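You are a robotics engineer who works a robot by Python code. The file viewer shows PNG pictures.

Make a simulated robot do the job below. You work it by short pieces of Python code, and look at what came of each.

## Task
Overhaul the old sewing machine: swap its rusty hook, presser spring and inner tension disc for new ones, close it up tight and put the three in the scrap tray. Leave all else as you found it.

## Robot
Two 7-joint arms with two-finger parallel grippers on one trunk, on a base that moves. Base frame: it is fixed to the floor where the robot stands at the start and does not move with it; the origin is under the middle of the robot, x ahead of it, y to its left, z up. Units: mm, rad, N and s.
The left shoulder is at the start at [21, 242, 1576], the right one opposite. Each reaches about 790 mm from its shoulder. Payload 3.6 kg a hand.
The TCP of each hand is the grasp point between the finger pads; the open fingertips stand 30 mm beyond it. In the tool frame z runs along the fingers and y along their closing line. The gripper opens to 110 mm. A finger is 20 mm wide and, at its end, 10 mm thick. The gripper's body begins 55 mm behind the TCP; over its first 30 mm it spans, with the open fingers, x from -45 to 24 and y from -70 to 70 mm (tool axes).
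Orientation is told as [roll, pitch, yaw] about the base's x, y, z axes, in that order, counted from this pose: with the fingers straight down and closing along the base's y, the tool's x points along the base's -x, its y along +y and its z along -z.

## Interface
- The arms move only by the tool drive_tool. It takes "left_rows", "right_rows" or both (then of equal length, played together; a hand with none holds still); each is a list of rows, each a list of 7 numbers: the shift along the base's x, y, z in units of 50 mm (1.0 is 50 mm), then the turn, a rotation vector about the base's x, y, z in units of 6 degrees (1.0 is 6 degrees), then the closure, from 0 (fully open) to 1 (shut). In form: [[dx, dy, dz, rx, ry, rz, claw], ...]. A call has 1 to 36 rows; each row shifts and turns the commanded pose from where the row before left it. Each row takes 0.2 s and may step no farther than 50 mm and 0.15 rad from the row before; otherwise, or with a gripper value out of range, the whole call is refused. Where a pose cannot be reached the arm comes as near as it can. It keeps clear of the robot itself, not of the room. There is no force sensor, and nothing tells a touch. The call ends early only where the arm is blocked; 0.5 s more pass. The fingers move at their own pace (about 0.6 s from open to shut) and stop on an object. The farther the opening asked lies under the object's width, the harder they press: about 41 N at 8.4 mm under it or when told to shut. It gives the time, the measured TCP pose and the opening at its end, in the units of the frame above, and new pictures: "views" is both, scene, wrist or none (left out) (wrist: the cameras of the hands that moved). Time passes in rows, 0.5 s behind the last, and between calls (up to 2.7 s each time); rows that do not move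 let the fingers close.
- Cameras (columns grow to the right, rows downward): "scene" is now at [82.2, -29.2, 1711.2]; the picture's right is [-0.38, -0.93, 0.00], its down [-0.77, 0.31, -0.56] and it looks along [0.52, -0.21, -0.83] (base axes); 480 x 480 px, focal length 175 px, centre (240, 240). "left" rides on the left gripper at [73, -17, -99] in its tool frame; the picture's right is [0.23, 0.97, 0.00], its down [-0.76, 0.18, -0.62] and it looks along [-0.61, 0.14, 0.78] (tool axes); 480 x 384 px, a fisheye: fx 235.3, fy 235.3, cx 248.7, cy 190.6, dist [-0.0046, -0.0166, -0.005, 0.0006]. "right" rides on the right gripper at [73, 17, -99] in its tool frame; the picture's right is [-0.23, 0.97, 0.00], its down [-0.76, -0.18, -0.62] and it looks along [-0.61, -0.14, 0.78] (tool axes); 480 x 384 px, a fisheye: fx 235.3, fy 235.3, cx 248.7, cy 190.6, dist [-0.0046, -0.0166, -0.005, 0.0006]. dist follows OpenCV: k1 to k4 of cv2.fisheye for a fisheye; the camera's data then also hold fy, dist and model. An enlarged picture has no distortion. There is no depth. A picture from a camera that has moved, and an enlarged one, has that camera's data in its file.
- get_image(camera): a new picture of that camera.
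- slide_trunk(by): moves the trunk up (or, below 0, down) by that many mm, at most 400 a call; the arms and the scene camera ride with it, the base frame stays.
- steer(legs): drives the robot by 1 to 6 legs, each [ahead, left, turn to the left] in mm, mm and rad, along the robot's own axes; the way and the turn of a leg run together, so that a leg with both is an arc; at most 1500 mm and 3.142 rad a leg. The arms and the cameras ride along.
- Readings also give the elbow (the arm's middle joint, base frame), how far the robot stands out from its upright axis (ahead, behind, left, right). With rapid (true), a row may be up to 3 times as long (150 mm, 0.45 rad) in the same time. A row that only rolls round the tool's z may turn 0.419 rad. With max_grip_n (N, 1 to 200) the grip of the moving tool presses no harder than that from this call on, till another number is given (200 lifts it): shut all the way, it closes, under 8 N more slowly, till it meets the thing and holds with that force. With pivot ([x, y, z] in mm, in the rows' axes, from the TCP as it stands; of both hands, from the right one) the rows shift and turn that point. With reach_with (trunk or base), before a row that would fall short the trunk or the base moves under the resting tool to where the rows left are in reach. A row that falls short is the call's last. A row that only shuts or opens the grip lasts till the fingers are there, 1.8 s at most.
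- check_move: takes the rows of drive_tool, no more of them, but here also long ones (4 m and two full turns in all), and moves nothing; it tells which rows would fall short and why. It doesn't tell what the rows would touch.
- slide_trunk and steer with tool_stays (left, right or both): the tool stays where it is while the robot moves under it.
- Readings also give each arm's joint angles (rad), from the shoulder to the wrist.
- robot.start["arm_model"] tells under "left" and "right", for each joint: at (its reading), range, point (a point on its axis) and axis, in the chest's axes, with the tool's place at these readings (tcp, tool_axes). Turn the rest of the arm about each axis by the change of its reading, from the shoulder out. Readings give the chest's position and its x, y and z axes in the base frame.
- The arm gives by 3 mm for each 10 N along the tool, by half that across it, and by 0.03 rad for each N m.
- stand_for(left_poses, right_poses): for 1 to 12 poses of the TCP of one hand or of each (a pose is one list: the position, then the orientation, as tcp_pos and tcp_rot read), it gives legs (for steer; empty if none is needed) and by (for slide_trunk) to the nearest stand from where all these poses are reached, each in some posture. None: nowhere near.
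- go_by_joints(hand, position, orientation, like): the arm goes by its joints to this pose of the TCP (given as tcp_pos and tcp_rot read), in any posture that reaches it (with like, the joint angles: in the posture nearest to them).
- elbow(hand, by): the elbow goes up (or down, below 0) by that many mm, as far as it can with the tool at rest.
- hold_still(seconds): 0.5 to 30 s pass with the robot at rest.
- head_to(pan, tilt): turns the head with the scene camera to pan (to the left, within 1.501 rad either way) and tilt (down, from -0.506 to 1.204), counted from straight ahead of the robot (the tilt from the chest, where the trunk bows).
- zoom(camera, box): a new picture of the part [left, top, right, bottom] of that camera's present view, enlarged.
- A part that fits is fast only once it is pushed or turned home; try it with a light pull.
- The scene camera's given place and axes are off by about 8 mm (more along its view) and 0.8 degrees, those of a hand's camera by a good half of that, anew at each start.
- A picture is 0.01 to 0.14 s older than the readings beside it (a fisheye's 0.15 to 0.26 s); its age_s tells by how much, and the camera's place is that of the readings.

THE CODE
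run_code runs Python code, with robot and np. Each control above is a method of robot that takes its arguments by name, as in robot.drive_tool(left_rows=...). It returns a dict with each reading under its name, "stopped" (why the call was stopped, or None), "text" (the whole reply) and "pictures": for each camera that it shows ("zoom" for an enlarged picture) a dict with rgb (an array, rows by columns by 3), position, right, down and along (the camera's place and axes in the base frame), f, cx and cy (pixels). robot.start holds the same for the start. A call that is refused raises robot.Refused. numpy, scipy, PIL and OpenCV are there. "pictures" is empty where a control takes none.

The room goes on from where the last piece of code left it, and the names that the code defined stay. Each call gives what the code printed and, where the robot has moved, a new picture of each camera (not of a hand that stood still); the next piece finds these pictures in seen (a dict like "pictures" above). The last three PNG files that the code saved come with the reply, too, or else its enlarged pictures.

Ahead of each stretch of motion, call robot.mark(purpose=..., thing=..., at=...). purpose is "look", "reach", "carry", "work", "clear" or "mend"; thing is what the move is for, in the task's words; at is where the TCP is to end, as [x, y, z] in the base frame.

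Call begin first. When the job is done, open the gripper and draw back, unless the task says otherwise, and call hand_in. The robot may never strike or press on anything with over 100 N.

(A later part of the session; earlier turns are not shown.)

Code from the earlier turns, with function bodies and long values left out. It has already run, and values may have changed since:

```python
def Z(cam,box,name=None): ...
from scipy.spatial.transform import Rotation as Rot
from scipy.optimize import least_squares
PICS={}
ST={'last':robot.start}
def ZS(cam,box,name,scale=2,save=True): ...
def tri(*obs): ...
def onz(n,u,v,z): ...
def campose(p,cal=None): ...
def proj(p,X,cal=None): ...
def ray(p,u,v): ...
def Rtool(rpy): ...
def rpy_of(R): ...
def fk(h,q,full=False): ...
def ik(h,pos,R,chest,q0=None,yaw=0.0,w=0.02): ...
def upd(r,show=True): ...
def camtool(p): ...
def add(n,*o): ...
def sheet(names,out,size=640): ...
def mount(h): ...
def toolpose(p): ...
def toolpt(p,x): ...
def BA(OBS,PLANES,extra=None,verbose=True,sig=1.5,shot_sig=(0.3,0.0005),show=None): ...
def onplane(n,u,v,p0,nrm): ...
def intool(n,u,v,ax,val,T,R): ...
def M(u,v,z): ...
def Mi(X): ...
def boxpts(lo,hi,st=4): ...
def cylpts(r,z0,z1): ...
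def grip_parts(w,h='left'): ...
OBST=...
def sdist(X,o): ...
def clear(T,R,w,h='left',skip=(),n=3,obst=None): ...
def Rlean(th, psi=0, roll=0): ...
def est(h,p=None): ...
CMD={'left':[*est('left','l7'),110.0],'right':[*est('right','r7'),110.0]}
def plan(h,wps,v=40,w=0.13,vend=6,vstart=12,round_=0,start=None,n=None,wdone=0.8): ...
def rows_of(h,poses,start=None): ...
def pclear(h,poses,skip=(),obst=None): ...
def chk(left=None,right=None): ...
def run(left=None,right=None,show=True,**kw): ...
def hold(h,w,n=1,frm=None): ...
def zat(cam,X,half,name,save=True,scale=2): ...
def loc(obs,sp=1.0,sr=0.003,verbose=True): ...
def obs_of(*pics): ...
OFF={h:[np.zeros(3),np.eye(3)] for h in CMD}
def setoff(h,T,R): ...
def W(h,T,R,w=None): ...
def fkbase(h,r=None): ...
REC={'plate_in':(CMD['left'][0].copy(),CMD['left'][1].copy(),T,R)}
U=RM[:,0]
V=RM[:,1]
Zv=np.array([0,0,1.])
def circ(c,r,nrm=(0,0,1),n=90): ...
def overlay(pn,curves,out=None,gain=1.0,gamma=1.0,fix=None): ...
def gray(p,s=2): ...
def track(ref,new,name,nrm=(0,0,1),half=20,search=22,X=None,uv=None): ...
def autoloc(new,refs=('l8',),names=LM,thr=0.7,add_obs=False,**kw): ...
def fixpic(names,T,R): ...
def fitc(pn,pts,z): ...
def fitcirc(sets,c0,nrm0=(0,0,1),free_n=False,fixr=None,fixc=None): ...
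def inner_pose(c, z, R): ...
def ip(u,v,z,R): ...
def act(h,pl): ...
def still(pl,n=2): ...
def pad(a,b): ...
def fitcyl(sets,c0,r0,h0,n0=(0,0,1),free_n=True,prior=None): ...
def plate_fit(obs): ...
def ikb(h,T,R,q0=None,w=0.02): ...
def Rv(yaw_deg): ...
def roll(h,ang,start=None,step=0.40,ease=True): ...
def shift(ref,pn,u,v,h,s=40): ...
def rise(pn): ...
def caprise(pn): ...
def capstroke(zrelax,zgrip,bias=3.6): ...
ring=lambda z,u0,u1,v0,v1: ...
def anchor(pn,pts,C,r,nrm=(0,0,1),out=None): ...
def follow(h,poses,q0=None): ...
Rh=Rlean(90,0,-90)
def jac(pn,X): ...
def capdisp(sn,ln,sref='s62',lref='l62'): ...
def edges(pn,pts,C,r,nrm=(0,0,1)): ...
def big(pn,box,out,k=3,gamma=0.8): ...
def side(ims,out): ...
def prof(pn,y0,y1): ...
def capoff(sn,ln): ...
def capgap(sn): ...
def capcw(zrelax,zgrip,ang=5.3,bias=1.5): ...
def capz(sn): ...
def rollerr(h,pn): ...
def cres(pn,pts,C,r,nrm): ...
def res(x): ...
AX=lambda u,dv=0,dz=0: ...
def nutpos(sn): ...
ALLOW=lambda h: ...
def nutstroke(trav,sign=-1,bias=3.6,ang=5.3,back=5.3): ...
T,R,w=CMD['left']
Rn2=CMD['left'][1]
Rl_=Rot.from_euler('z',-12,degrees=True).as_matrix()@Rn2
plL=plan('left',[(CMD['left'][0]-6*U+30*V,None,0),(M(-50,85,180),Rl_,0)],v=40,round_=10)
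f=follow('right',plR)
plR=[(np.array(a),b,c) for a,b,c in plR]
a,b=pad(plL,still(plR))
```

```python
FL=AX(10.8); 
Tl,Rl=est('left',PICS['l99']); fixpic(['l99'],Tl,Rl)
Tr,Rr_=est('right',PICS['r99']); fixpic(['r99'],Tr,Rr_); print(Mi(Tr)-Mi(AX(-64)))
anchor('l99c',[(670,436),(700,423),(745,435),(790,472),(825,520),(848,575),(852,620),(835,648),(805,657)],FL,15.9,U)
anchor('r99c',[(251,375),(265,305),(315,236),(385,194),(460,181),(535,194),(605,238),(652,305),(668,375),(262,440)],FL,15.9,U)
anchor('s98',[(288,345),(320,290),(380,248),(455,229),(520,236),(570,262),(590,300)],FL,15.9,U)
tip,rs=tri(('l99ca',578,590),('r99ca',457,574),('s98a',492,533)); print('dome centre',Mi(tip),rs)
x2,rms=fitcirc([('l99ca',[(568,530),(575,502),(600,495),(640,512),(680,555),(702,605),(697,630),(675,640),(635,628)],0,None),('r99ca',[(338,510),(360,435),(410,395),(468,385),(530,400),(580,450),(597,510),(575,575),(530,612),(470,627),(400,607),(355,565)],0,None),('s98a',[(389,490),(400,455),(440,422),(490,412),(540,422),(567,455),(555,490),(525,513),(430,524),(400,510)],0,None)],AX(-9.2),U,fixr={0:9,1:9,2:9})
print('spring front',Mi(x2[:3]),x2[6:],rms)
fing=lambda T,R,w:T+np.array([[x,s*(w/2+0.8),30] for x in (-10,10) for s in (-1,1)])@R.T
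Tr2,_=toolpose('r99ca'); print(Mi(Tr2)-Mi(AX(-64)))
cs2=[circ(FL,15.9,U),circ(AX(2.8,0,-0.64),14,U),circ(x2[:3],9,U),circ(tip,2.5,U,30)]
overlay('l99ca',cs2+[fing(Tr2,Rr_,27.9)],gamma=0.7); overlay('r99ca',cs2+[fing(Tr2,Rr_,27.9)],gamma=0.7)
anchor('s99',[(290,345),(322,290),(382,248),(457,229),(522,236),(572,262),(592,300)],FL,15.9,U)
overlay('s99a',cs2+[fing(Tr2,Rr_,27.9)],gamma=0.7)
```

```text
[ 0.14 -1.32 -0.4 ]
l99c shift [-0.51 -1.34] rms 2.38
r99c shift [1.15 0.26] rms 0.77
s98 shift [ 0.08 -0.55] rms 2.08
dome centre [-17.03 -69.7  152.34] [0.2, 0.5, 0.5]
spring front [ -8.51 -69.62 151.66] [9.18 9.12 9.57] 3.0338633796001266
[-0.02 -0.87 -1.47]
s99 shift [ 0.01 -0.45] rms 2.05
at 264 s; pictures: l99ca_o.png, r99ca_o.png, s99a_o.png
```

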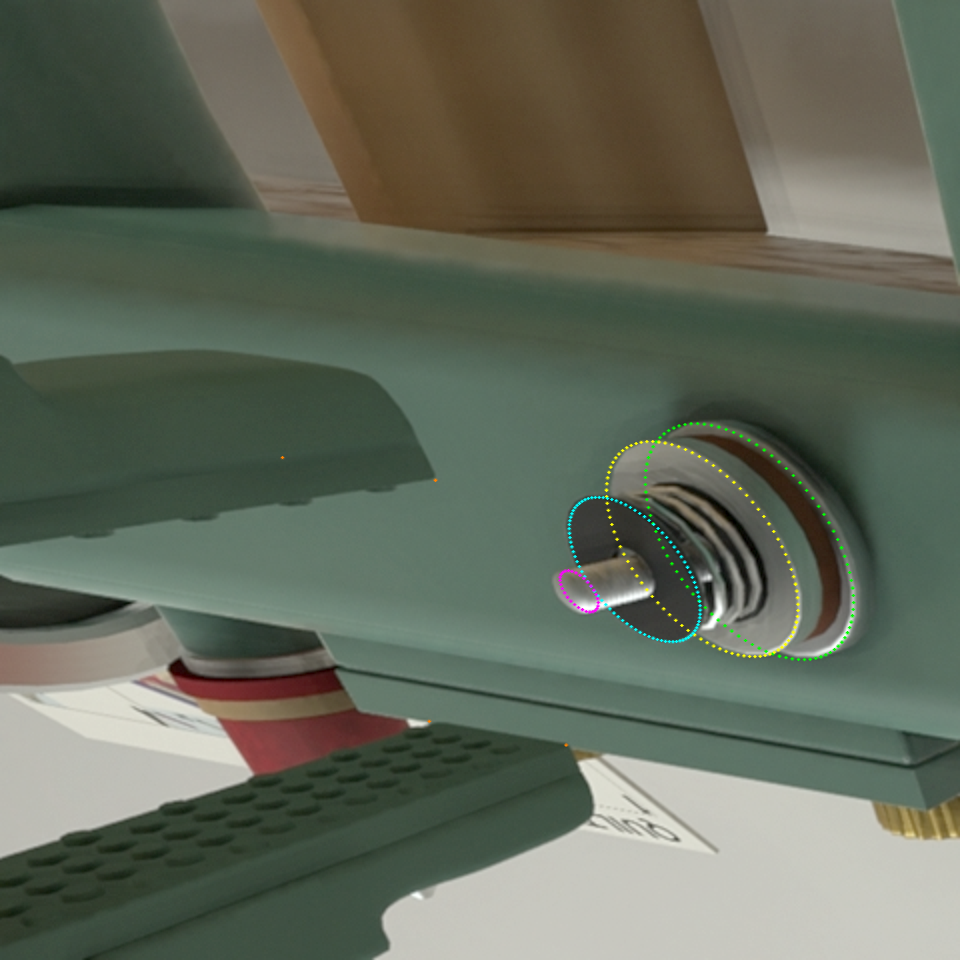

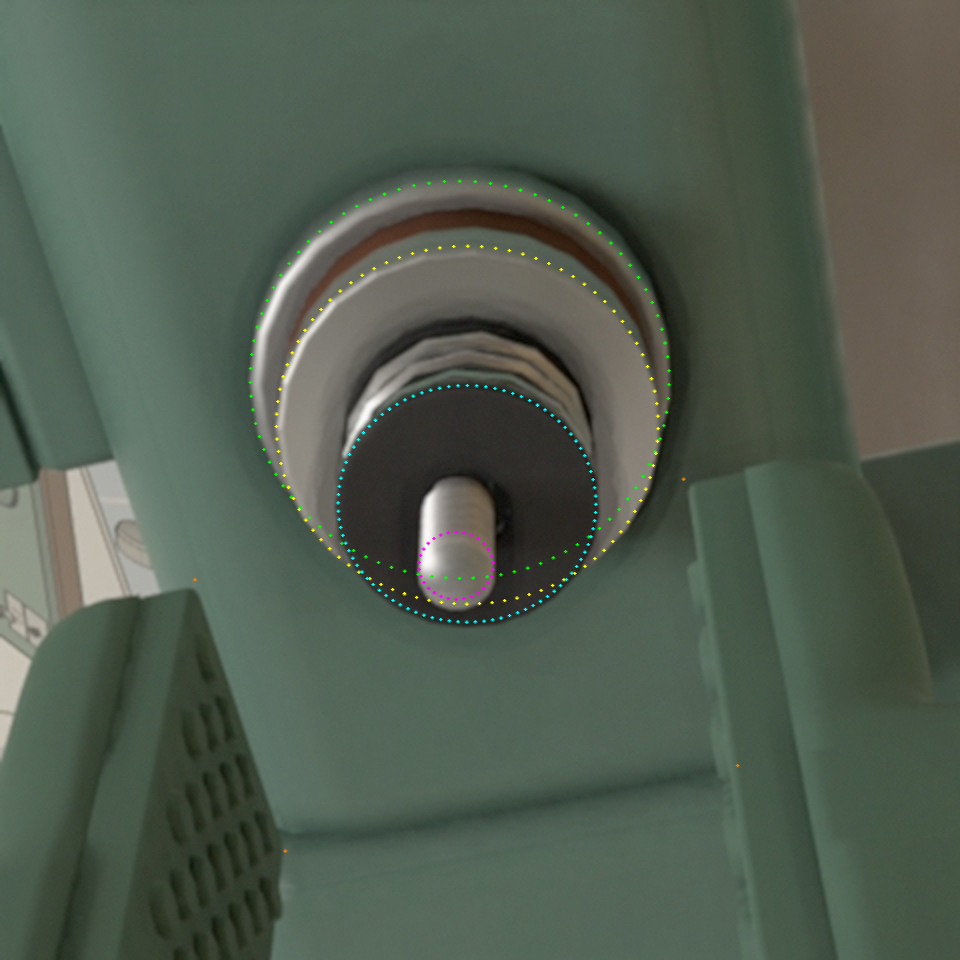

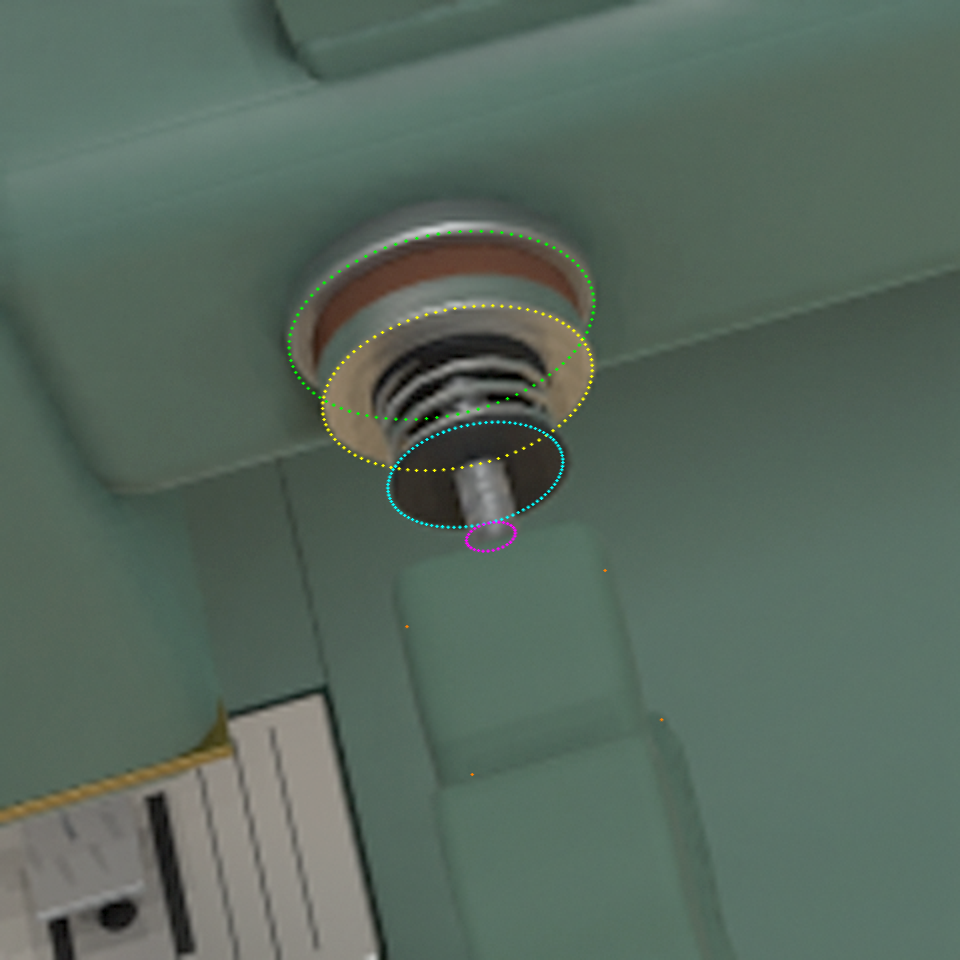

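```python
TIP=tip.copy()
setoff('right',Tr2,Rr_)
pl=plan('right',[W('right',AX(-29.2,0.1,-0.4),Rh,25)],v=11,vend=3)
r=run(right=still(pl))
zat('right',AX(-4),26,'r100'); zat('left',AX(-8),26,'l100'); 
Tr,Rr_=est('right',PICS['r100']); print(Mi(Tr)-Mi(AX(-29.2)))
```

```text
right t 265.2 err [-0.52  1.23 -1.53] rot [-0.19 -0.11 -0.15] w 25.3 q [ 0.54  0.16 -1.51  1.5  -0.54 -1.77  0.72] elb [ 478.4 -380.5 1050.7]
[-0.57 -0.09  1.3 ]
at 265 s; pictures: scene, right, r100.png, l100.png
```

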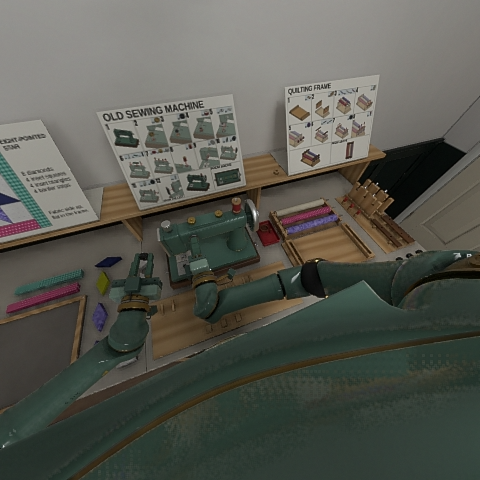

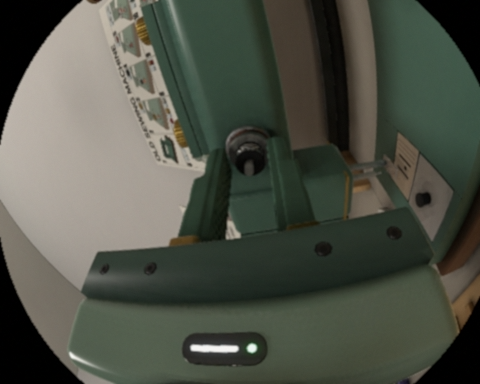

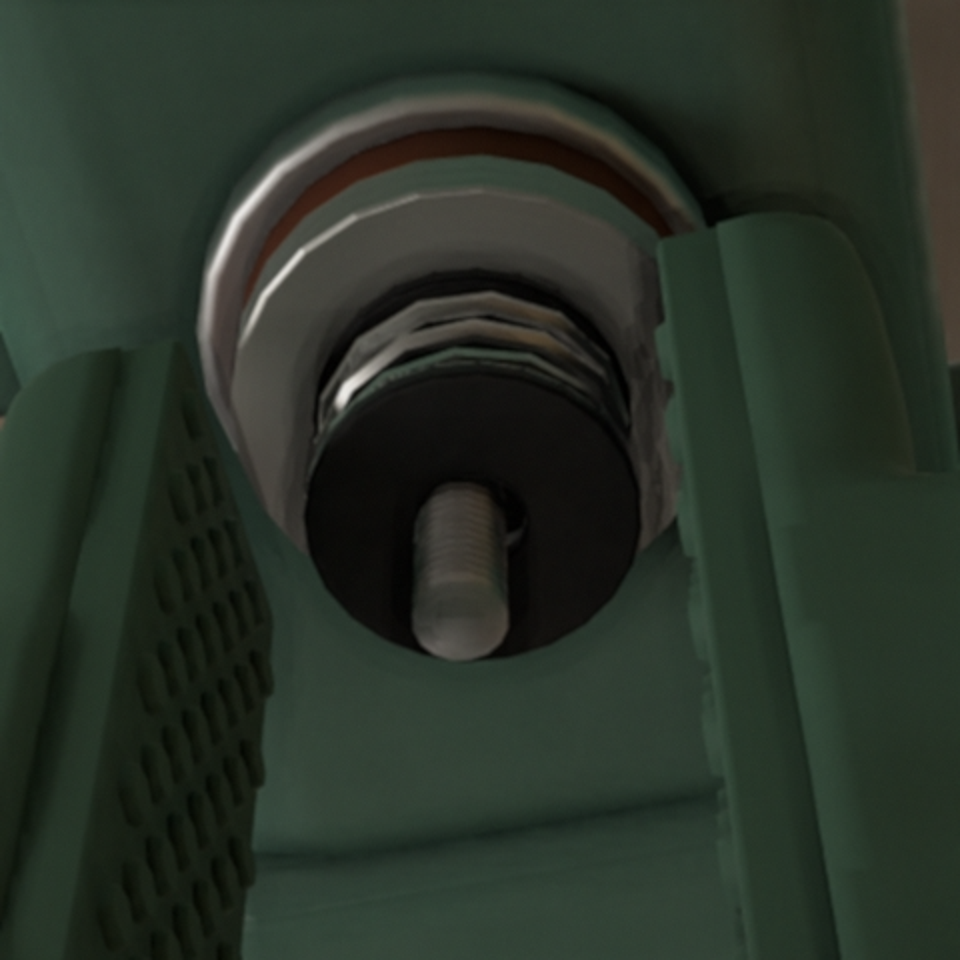

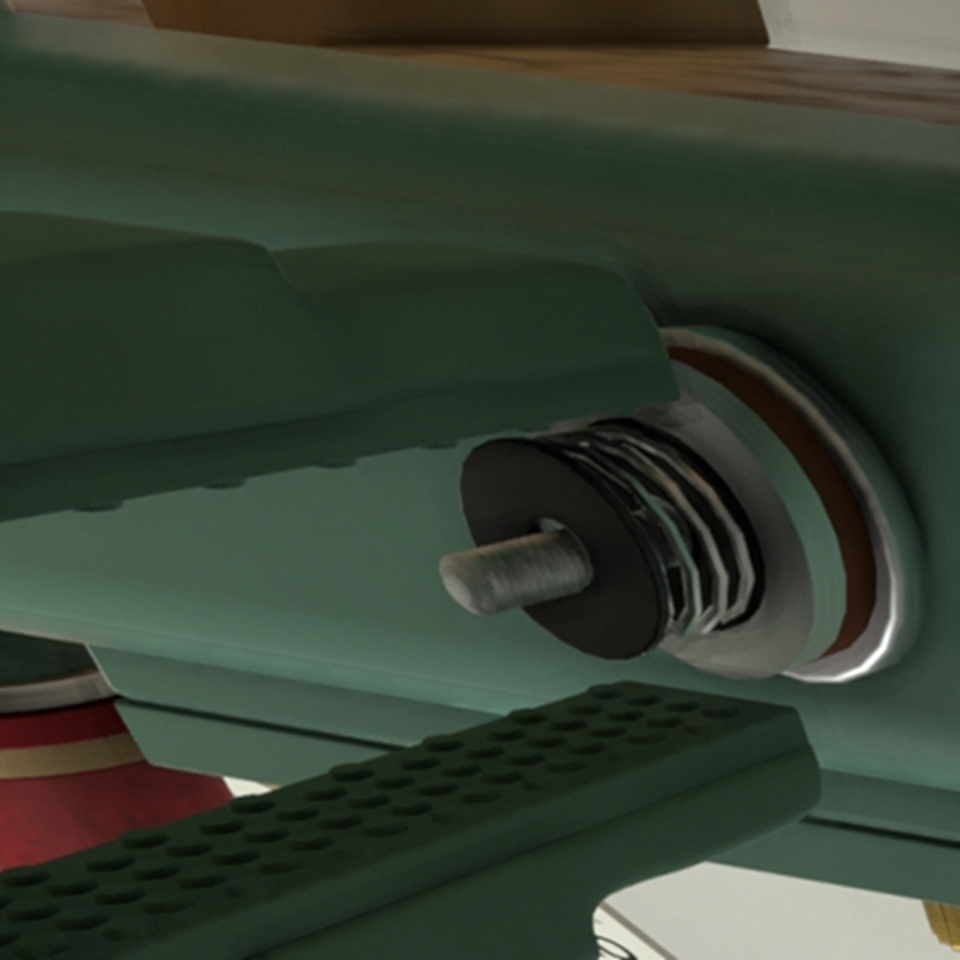

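```python
Tl,Rl=toolpose('l99ca'); 
def lfix(pn,ref='l100',box=(850,560,70)):
    """the resting left camera: pose of the reference, shifted by the drift of the flange"""
    p=dict(PICS[pn]); a=PICS[ref+'ca']; sh,sc=shift(ref,pn,*box,s=20); o,Rc=campose(a); d=np.linalg.norm(FL-o)/(p['f']*2)
    for k in ('right','down','along'): p[k]=a[k]
    p['position']=np.array(a['position'])-Rc[:,0]*sh[0]*d-Rc[:,1]*sh[1]*d; PICS[pn+'ca']=p; return sh.round(1),round(sc,2)
fixpic(['l100'],Tl,Rl)
anchor('l100c',[(668,331),(705,332),(760,355),(815,410),(862,480),(890,560),(895,630),(875,665),(835,681),(795,675)],FL,15.9,U)
def rloc(rp,flpts,lp=None,corners=None,w=None,R=None,tipuv=None):
    T0,R0=est('right',PICS[rp]); R0=R0 if R is None else R; w=ST['last']['right_width'] if w is None else w
    def res(x):
        fixpic([rp],T0+x,R0); out=list(x/2.5)
        if flpts is not None: out+=list(np.array(cres(rp+'c',flpts,FL,15.9,U))/3)
        if tipuv is not None: out+=list((proj(rp+'c',TIP)-tipuv)/2)
        for (sx,sy),uv in (corners or {}).items():
            out+=list((proj(lp+'ca',T0+x+R0@[sx*9.7,sy*(w/2+0.8),29.7])-uv)/2.5)
        return np.array(out)
    s=least_squares(res,np.full(3,0.01),diff_step=1e-2,loss='soft_l1'); T=T0+s.x; fixpic([rp],T,R0)
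    print('hand',(Mi(T)-Mi(AX(0))).round(2),'vs cmd',(Mi(T)-Mi(CMD['right'][0])).round(2),'rot',np.degrees(Rot.from_matrix(Rh.T@R0).as_rotvec()).round(2),'rms',round(float(np.sqrt(np.mean(s.fun**2))),2))
    return T,R0
print(Rh.T@Zv,Rh.T@V)
Tr,Rr_=rloc('r100',[(200,320),(212,265),(245,205),(300,152),(375,111),(470,92),(560,105),(640,150),(690,210)],'l100',{(-1,1):(678,398),(-1,-1):(797,709),(1,-1):(625,681)})
overlay('l100ca',cs2+[fing(Tr,Rr_,25.3)],gamma=0.7); overlay('r100c',cs2+[fing(Tr,Rr_,25.3)],gamma=0.7)
```

```text
l100c shift [0.15 0.66] rms 3.34
[-0. -1. -0.] [-1.  0. -0.]
hand [-30.11   0.04   0.77] vs cmd [-0.98  0.07 -2.3 ] rot [ 0.07  0.11 -0.12] rms 0.87
at 265 s; pictures: l100ca_o.png, r100c_o.png
```

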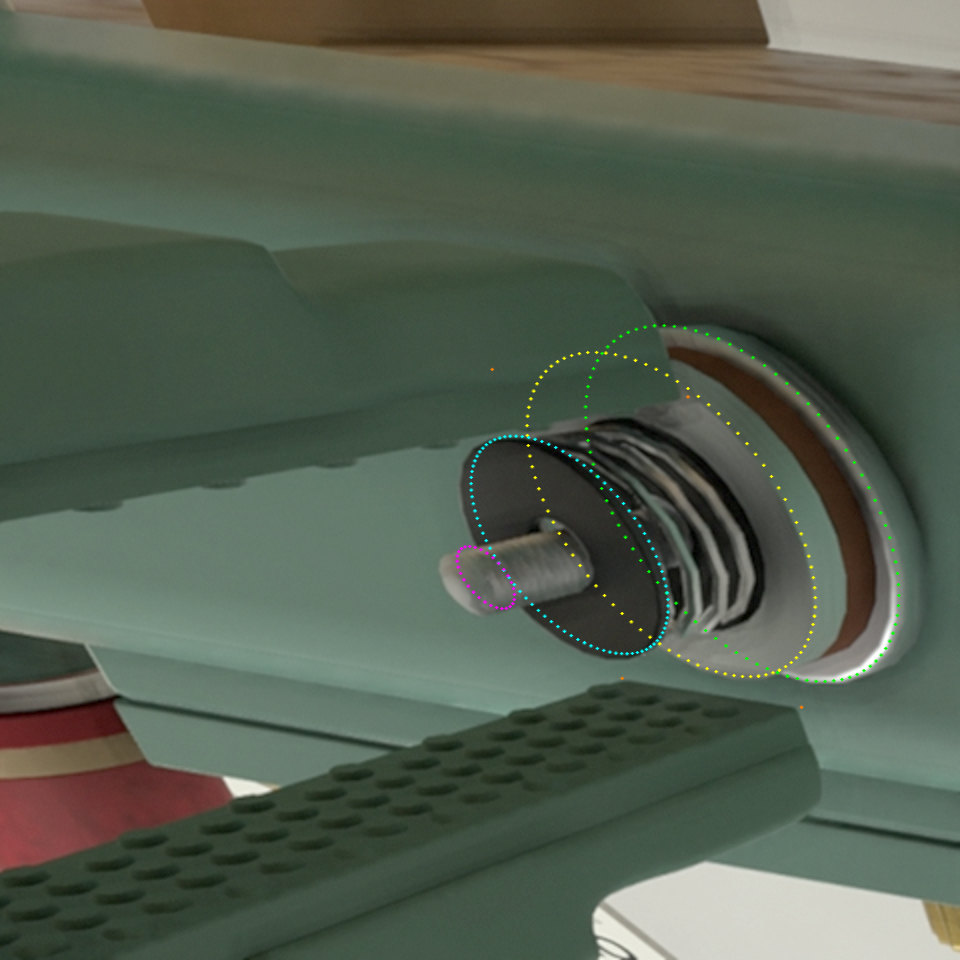

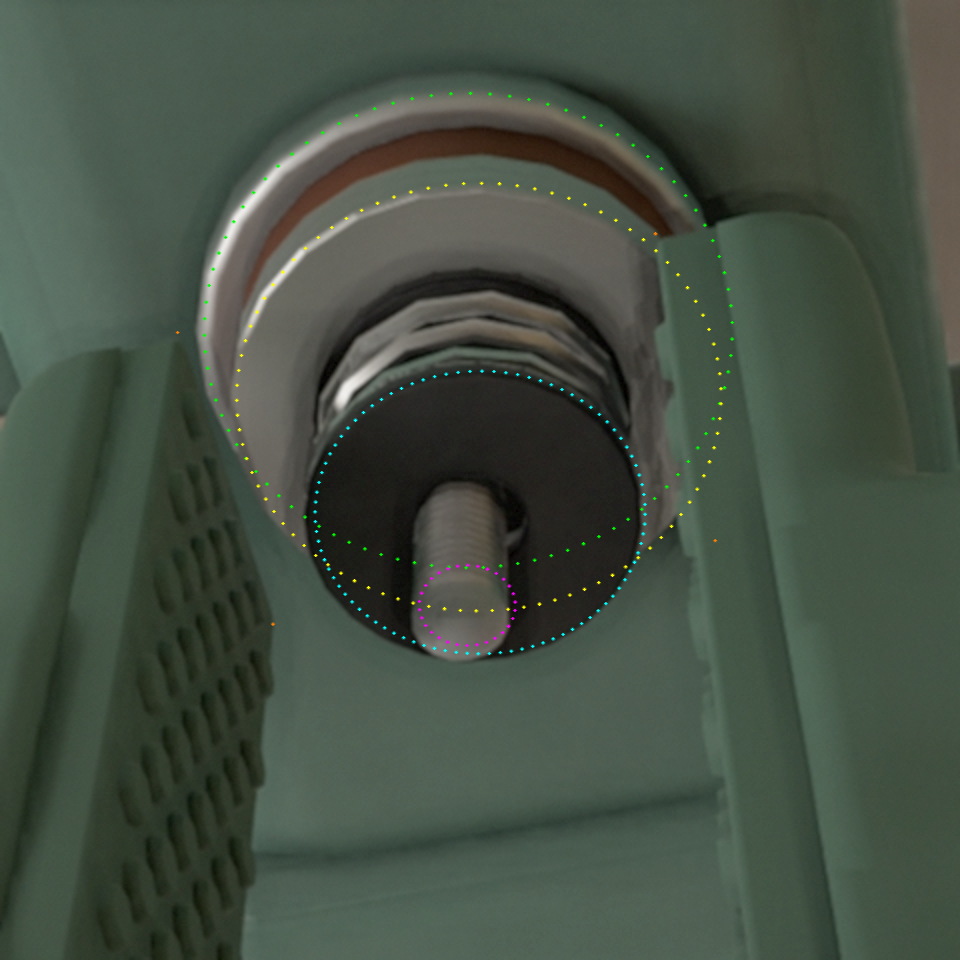

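```python
T,R,w=CMD['right']
REC['ts_grip']=[T.copy(),R.copy(),12.0]
r=run(right=still([(T,R,11.5)],1))
ZS('right',PICS['r100']['box'],'r101',save=False); ZS('left',PICS['l100']['box'],'l101',save=False)
robot.mark(purpose='carry',thing='tension spring',at=M(-185,-210,-22).tolist())
if 15<r['right_width']<19:
    r=run(right=still(plan('right',[(T-32*U-0.3*Zv,R,11.5)],v=8,vend=5,vstart=4)))
    ZS('right',PICS['r100']['box'],'r102'); ZS('left',PICS['l100']['box'],'l102')
sheet(['r101','l101'],'a')
```

```text
right t 266.5 err [-0.82  0.93 -1.64] rot [-0.18  0.   -0.15] w 17.3 q [ 0.54  0.17 -1.51  1.5  -0.54 -1.77  0.72] elb [ 478.4 -380.5 1050.7]
right t 268.0 err [-0.26  1.83 -2.03] rot [-0.18  0.   -0.15] w 17.3 q [ 0.47  0.17 -1.52  1.57 -0.57 -1.82  0.71] elb [ 458.4 -383.8 1039.9]
at 268 s; pictures: scene, right, r102.png, l102.png, a.png
```

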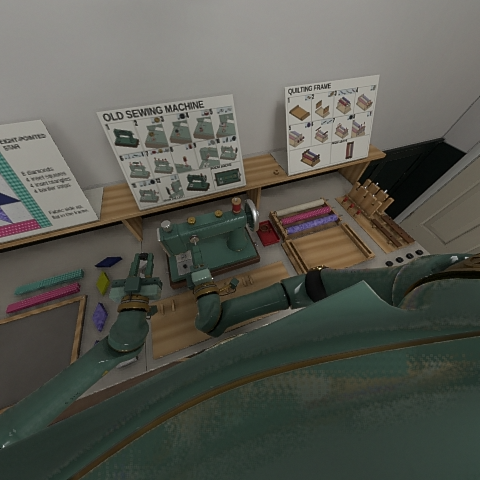

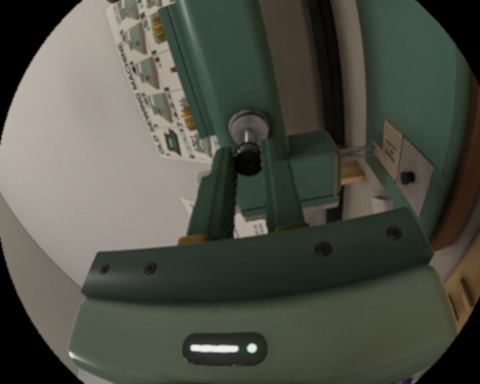

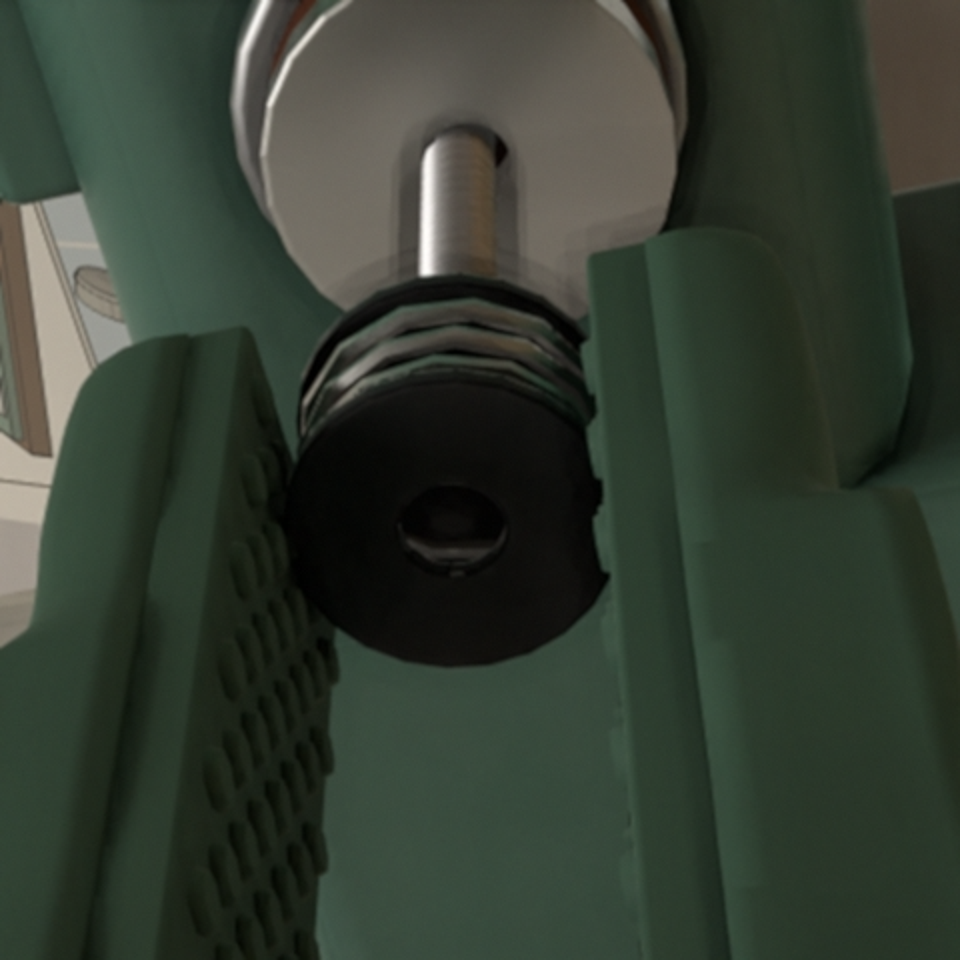

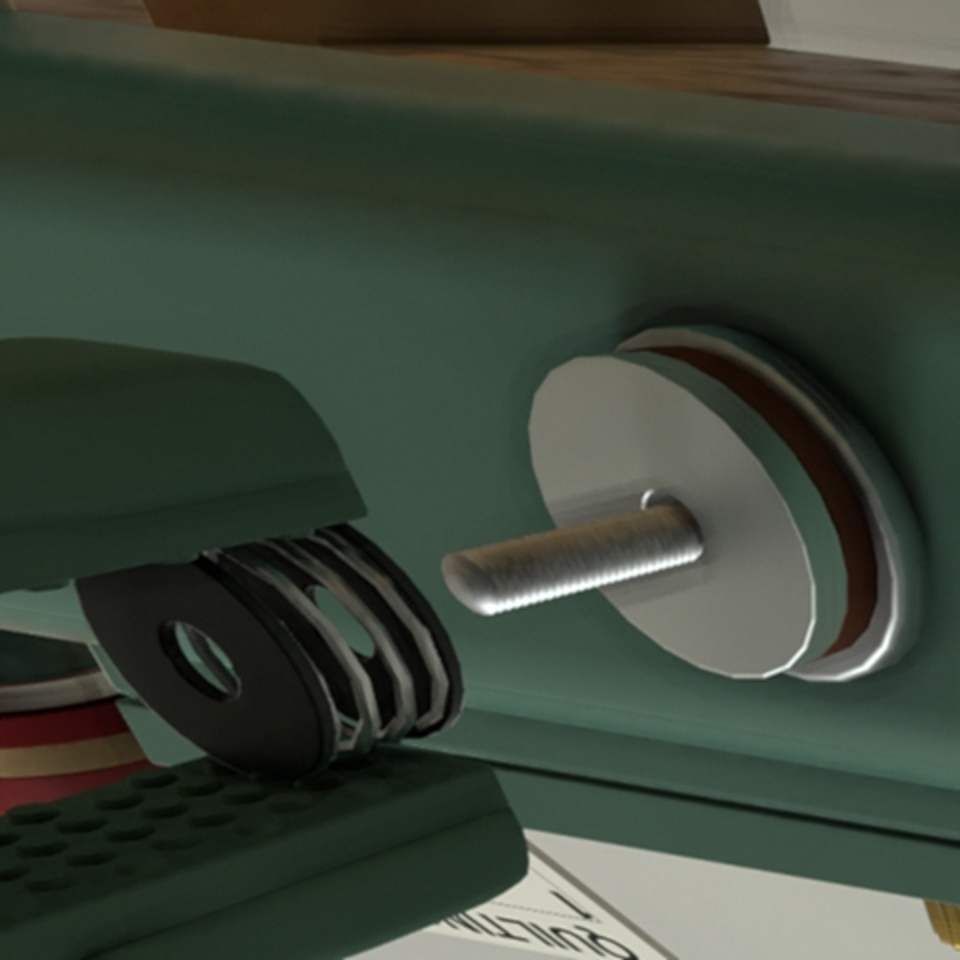

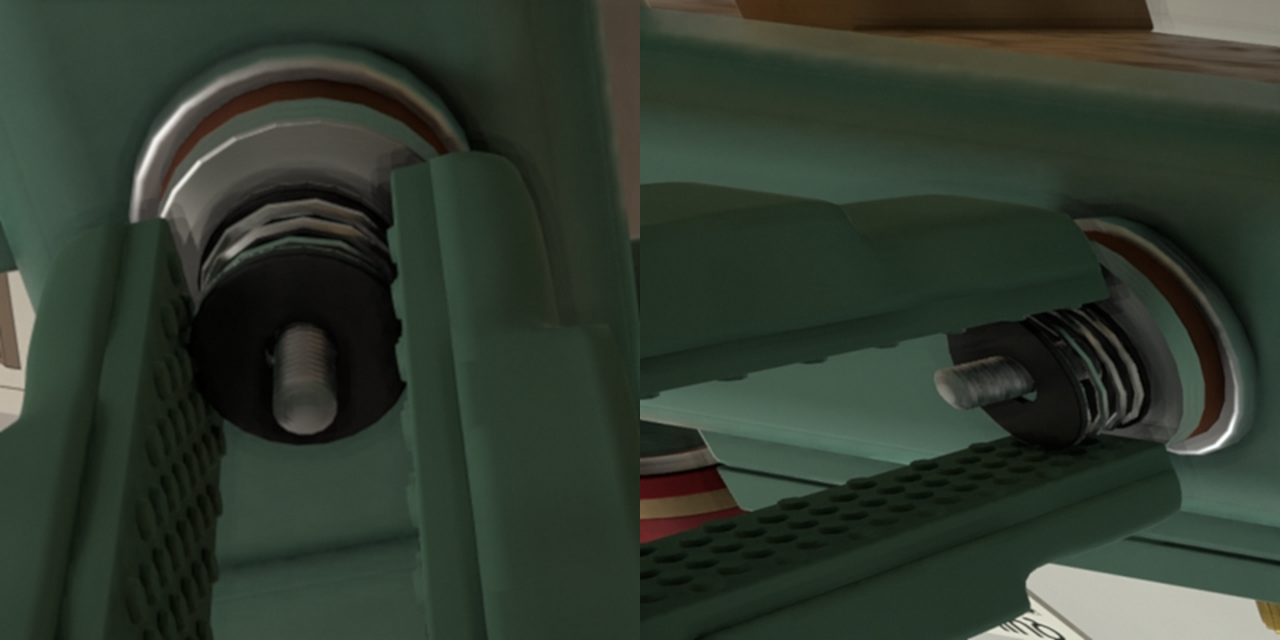

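```python
OBST['rails']=('b',[-140,-240,-56],[-96,150,-45]); OBST['board']=('b',[-268,-395,-70],[-79,164,-55.4])
OBST['hold']=('cz',-184.6,-140.5,-56,-43,12.5); OBST['ndisc']=('cz',-187.5,-338.1,-56,-51.3,14)
Rb=Rv(90); TS=M(-186,-208,-55.4)
OFF['right']=[np.array([-0.3,1.0,-3.1]),np.eye(3)]
plR=plan('right',[W('right',M(-100,-105,118),Rlean(60,0,-90),11.5),W('right',M(-178,-200,25),Rlean(4,0,-90),11.5),W('right',TS+50*Zv,Rb,11.5),W('right',TS+38*Zv,Rb,11.5)],v=40,w=0.14,round_=8,vend=8)
plR+=plan('right',[W('right',TS+32.6*Zv,Rb,11.5)],start=plR[-1],v=3,vend=2,vstart=4)
f=follow('right',plR); print(len(plR),f[-1],min(abs(x[0][5]) for x in f),max(x[0][3] for x in f),pclear('right',act('right',plR),skip=('board',)))
print([Mi(T).round().tolist() for T,R,w in plR]); print(chk(right=plR))
```

```text
17 (array([ 0.25,  0.49, -1.03,  1.78,  0.97, -1.77,  0.04]), np.float64(0.0), np.float64(0.0), array([ 402.43, -479.91, 1046.24])) 1.7657345061901222 2.0340332969767103 (13.6, 'tips', 'tens', 0)
[[-64.0, -73.0, 152.0], [-71.0, -79.0, 146.0], [-81.0, -89.0, 138.0], [-91.0, -98.0, 129.0], [-101.0, -108.0, 119.0], [-112.0, -122.0, 106.0], [-123.0, -135.0, 93.0], [-134.0, -148.0, 80.0], [-145.0, -162.0, 66.0], [-157.0, -175.0, 53.0], [-167.0, -188.0, 40.0], [-176.0, -199.0, 29.0], [-183.0, -206.0, 9.0], [-185.0, -209.0, -6.0], [-186.0, -209.0, -14.0], [-186.0, -209.0, -17.0], [-186.0, -209.0, -20.0]]
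every row is in reach
at 268 s; pictures: scene
```

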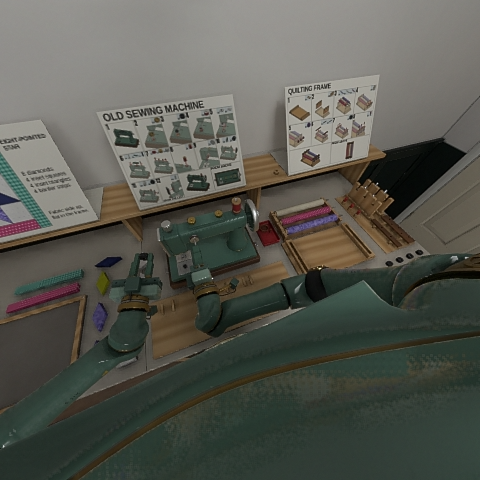

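```python
robot.mark(purpose='carry',thing='tension spring',at=(TS+33*Zv).tolist())
r=run(right=still(plR,1))
ZS('right',PICS['r100']['box'],'r103'); zat('right',TS,110,'r103w'); zat('scene',TS+M(0,-60,0)-M(0,0,0),110,'s103')
```

```text
right t 271.7 err [ 0.32  1.37 -2.49] rot [0.18 0.22 0.34] w 17.3 q [ 0.24  0.48 -1.01  1.78  0.96 -1.77  0.02] elb [ 397.7 -479.7 1044.5]
at 272 s; pictures: scene, right, r103.png, r103w.png, s103.png
```

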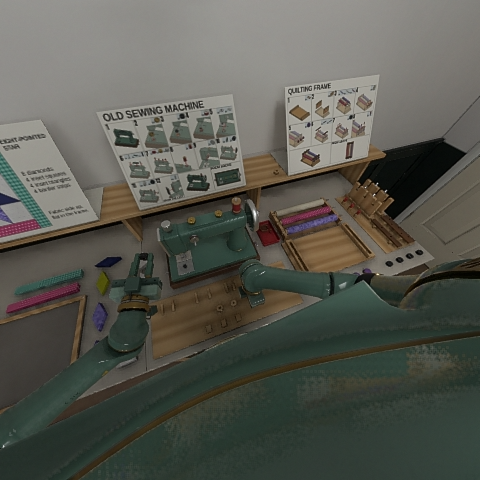

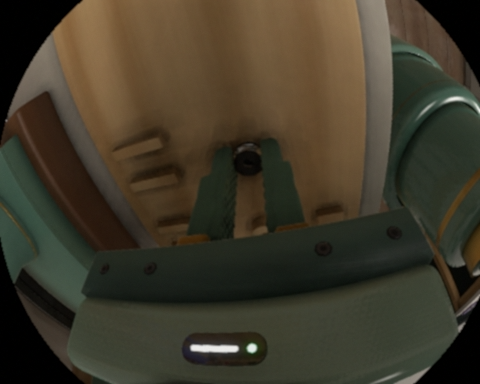

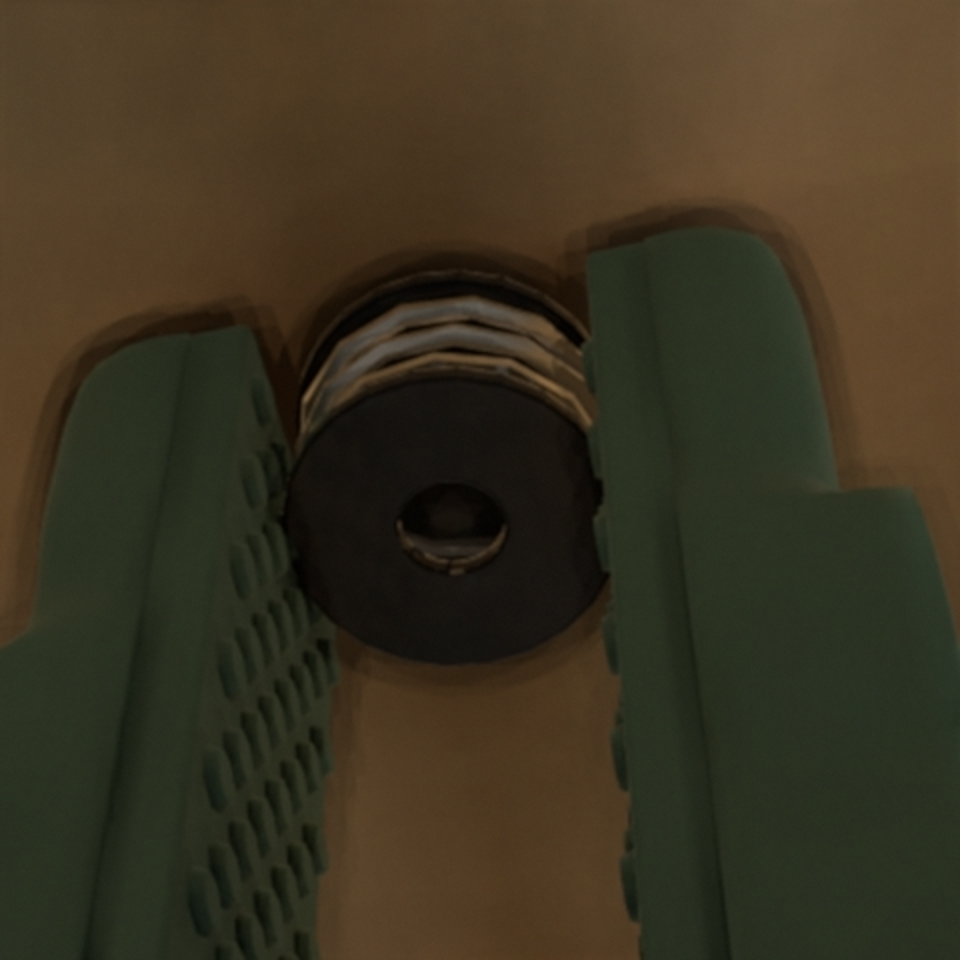

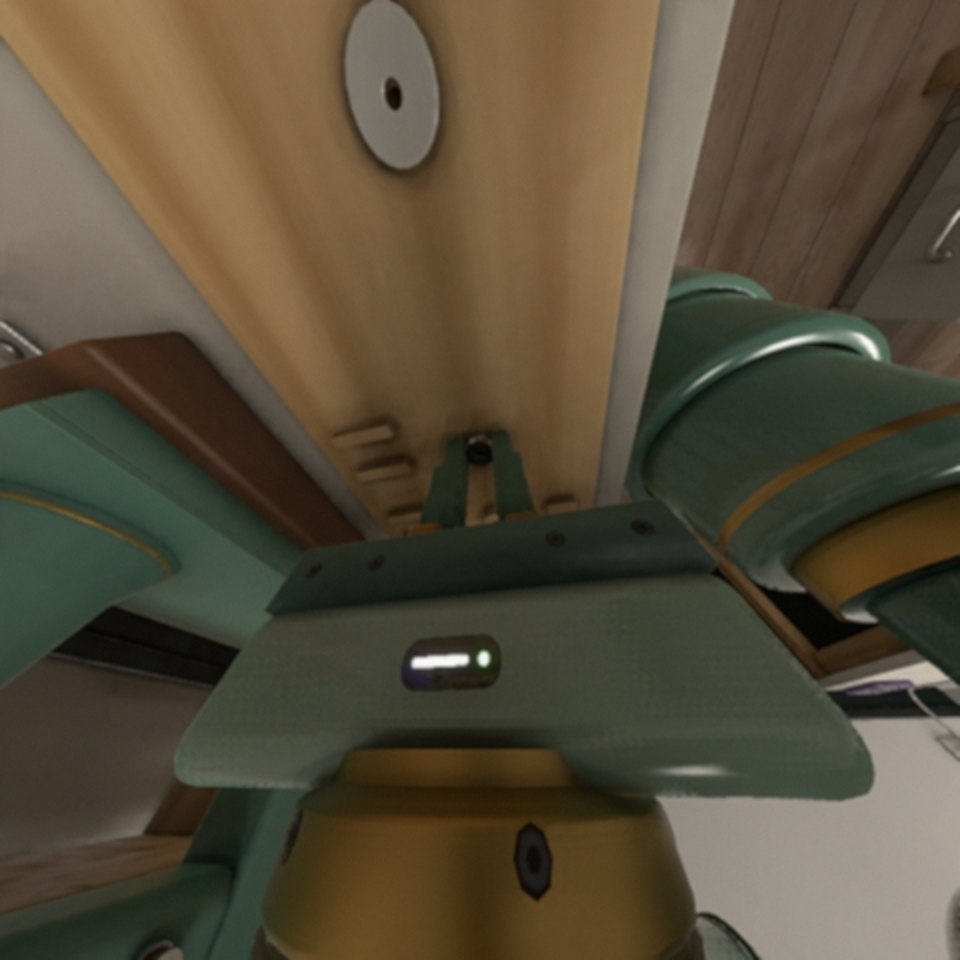

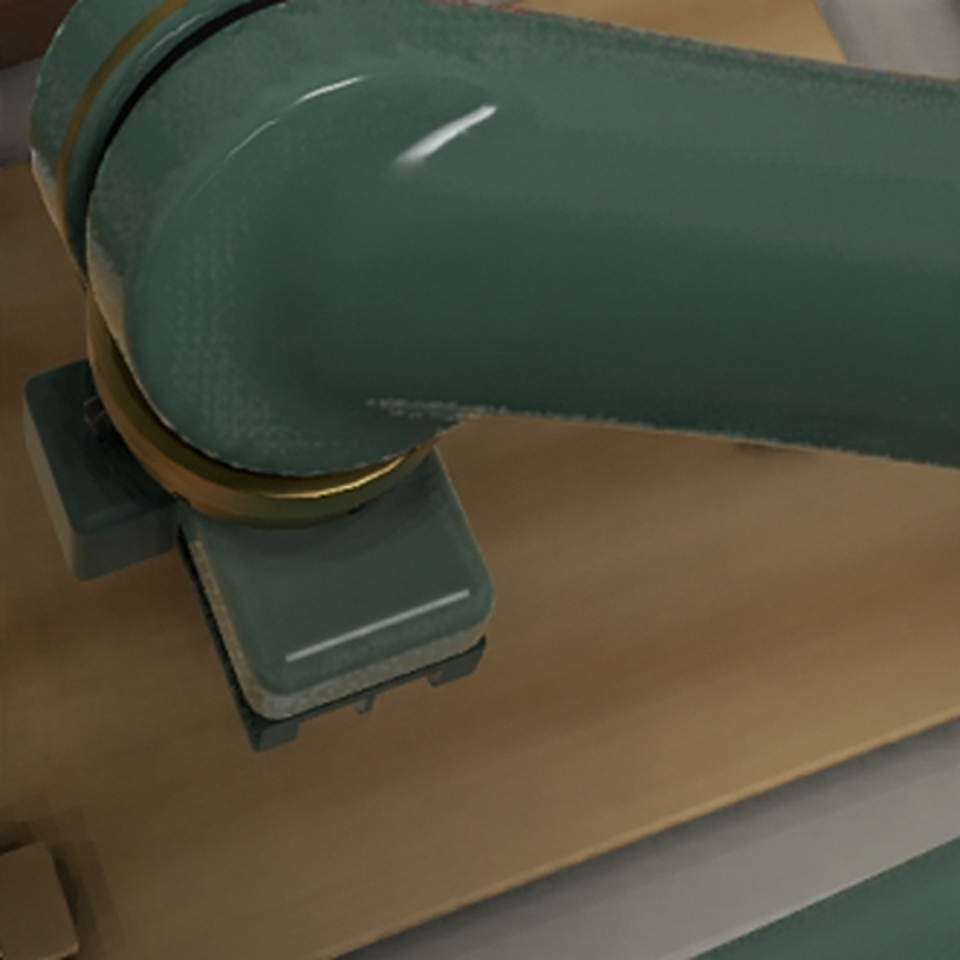

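```python
REC['ts_park']=[np.array(CMD['right'][0]),CMD['right'][1].copy(),11.5]
T,R,w=CMD['right']
robot.mark(purpose='clear',thing='tension spring',at=(T+20*Zv).tolist())
r=run(right=still([(T,R,28)],1),show=False)
ZS('right',PICS['r100']['box'],'r104',save=False); print(shift('r103','r104',452,527,70))
OBST['tens']=('cu',-70.0,152.3,-20.5,18,3.0); OBST['discs']=('cu',-70.0,152.0,2.8,18,16.0); OBST['ts']=('cz',-186,-208,-56,-43.4,9)
OFF['right']=[np.array([-0.3,0.2,-2.8]),np.eye(3)]
plR=plan('right',[(T+20*Zv,Rb,30),W('right',M(-172,-192,35),Rlean(8,0,-90),38),W('right',M(-95,-95,125),Rlean(65,0,-90),38),W('right',AX(-66),Rh,38),W('right',AX(-46,0.2,-0.5),Rh,38)],v=40,w=0.14,round_=8,vend=4)
print(len(plR),pclear('right',act('right',plR)[1:],skip=('board',)))
print([Mi(T).round().tolist() for T,R,w in plR])
if pclear('right',act('right',plR)[1:],skip=('board',))[0]>8:
    robot.mark(purpose='reach',thing='tension discs',at=AX(-20).tolist())
    r=run(right=still(plR))
    zat('right',AX(2),26,'r105'); ZS('left',PICS['l100']['box'],'l105')
```

```text
(array([ -9.95, -10.4 ]), 0.9575042128562927)
16 (15.5, 'tips', 'tens', 14)
[[-185.0, -209.0, -7.0], [-180.0, -202.0, 16.0], [-169.0, -188.0, 41.0], [-158.0, -175.0, 54.0], [-148.0, -162.0, 66.0], [-137.0, -149.0, 78.0], [-127.0, -135.0, 90.0], [-116.0, -122.0, 103.0], [-106.0, -109.0, 115.0], [-95.0, -96.0, 127.0], [-86.0, -88.0, 136.0], [-77.0, -80.0, 144.0], [-71.0, -74.0, 150.0], [-63.0, -71.0, 154.0], [-51.0, -70.0, 155.0], [-46.0, -70.0, 155.0]]
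right t 276.5 err [-0.08  0.86 -0.76] rot [-0.05  0.11 -0.18] w 38.3 q [ 0.5   0.17 -1.51  1.54 -0.56 -1.79  0.71] elb [ 471.6 -378.5 1043.9]
at 277 s; pictures: scene, right, r105.png, l105.png
```

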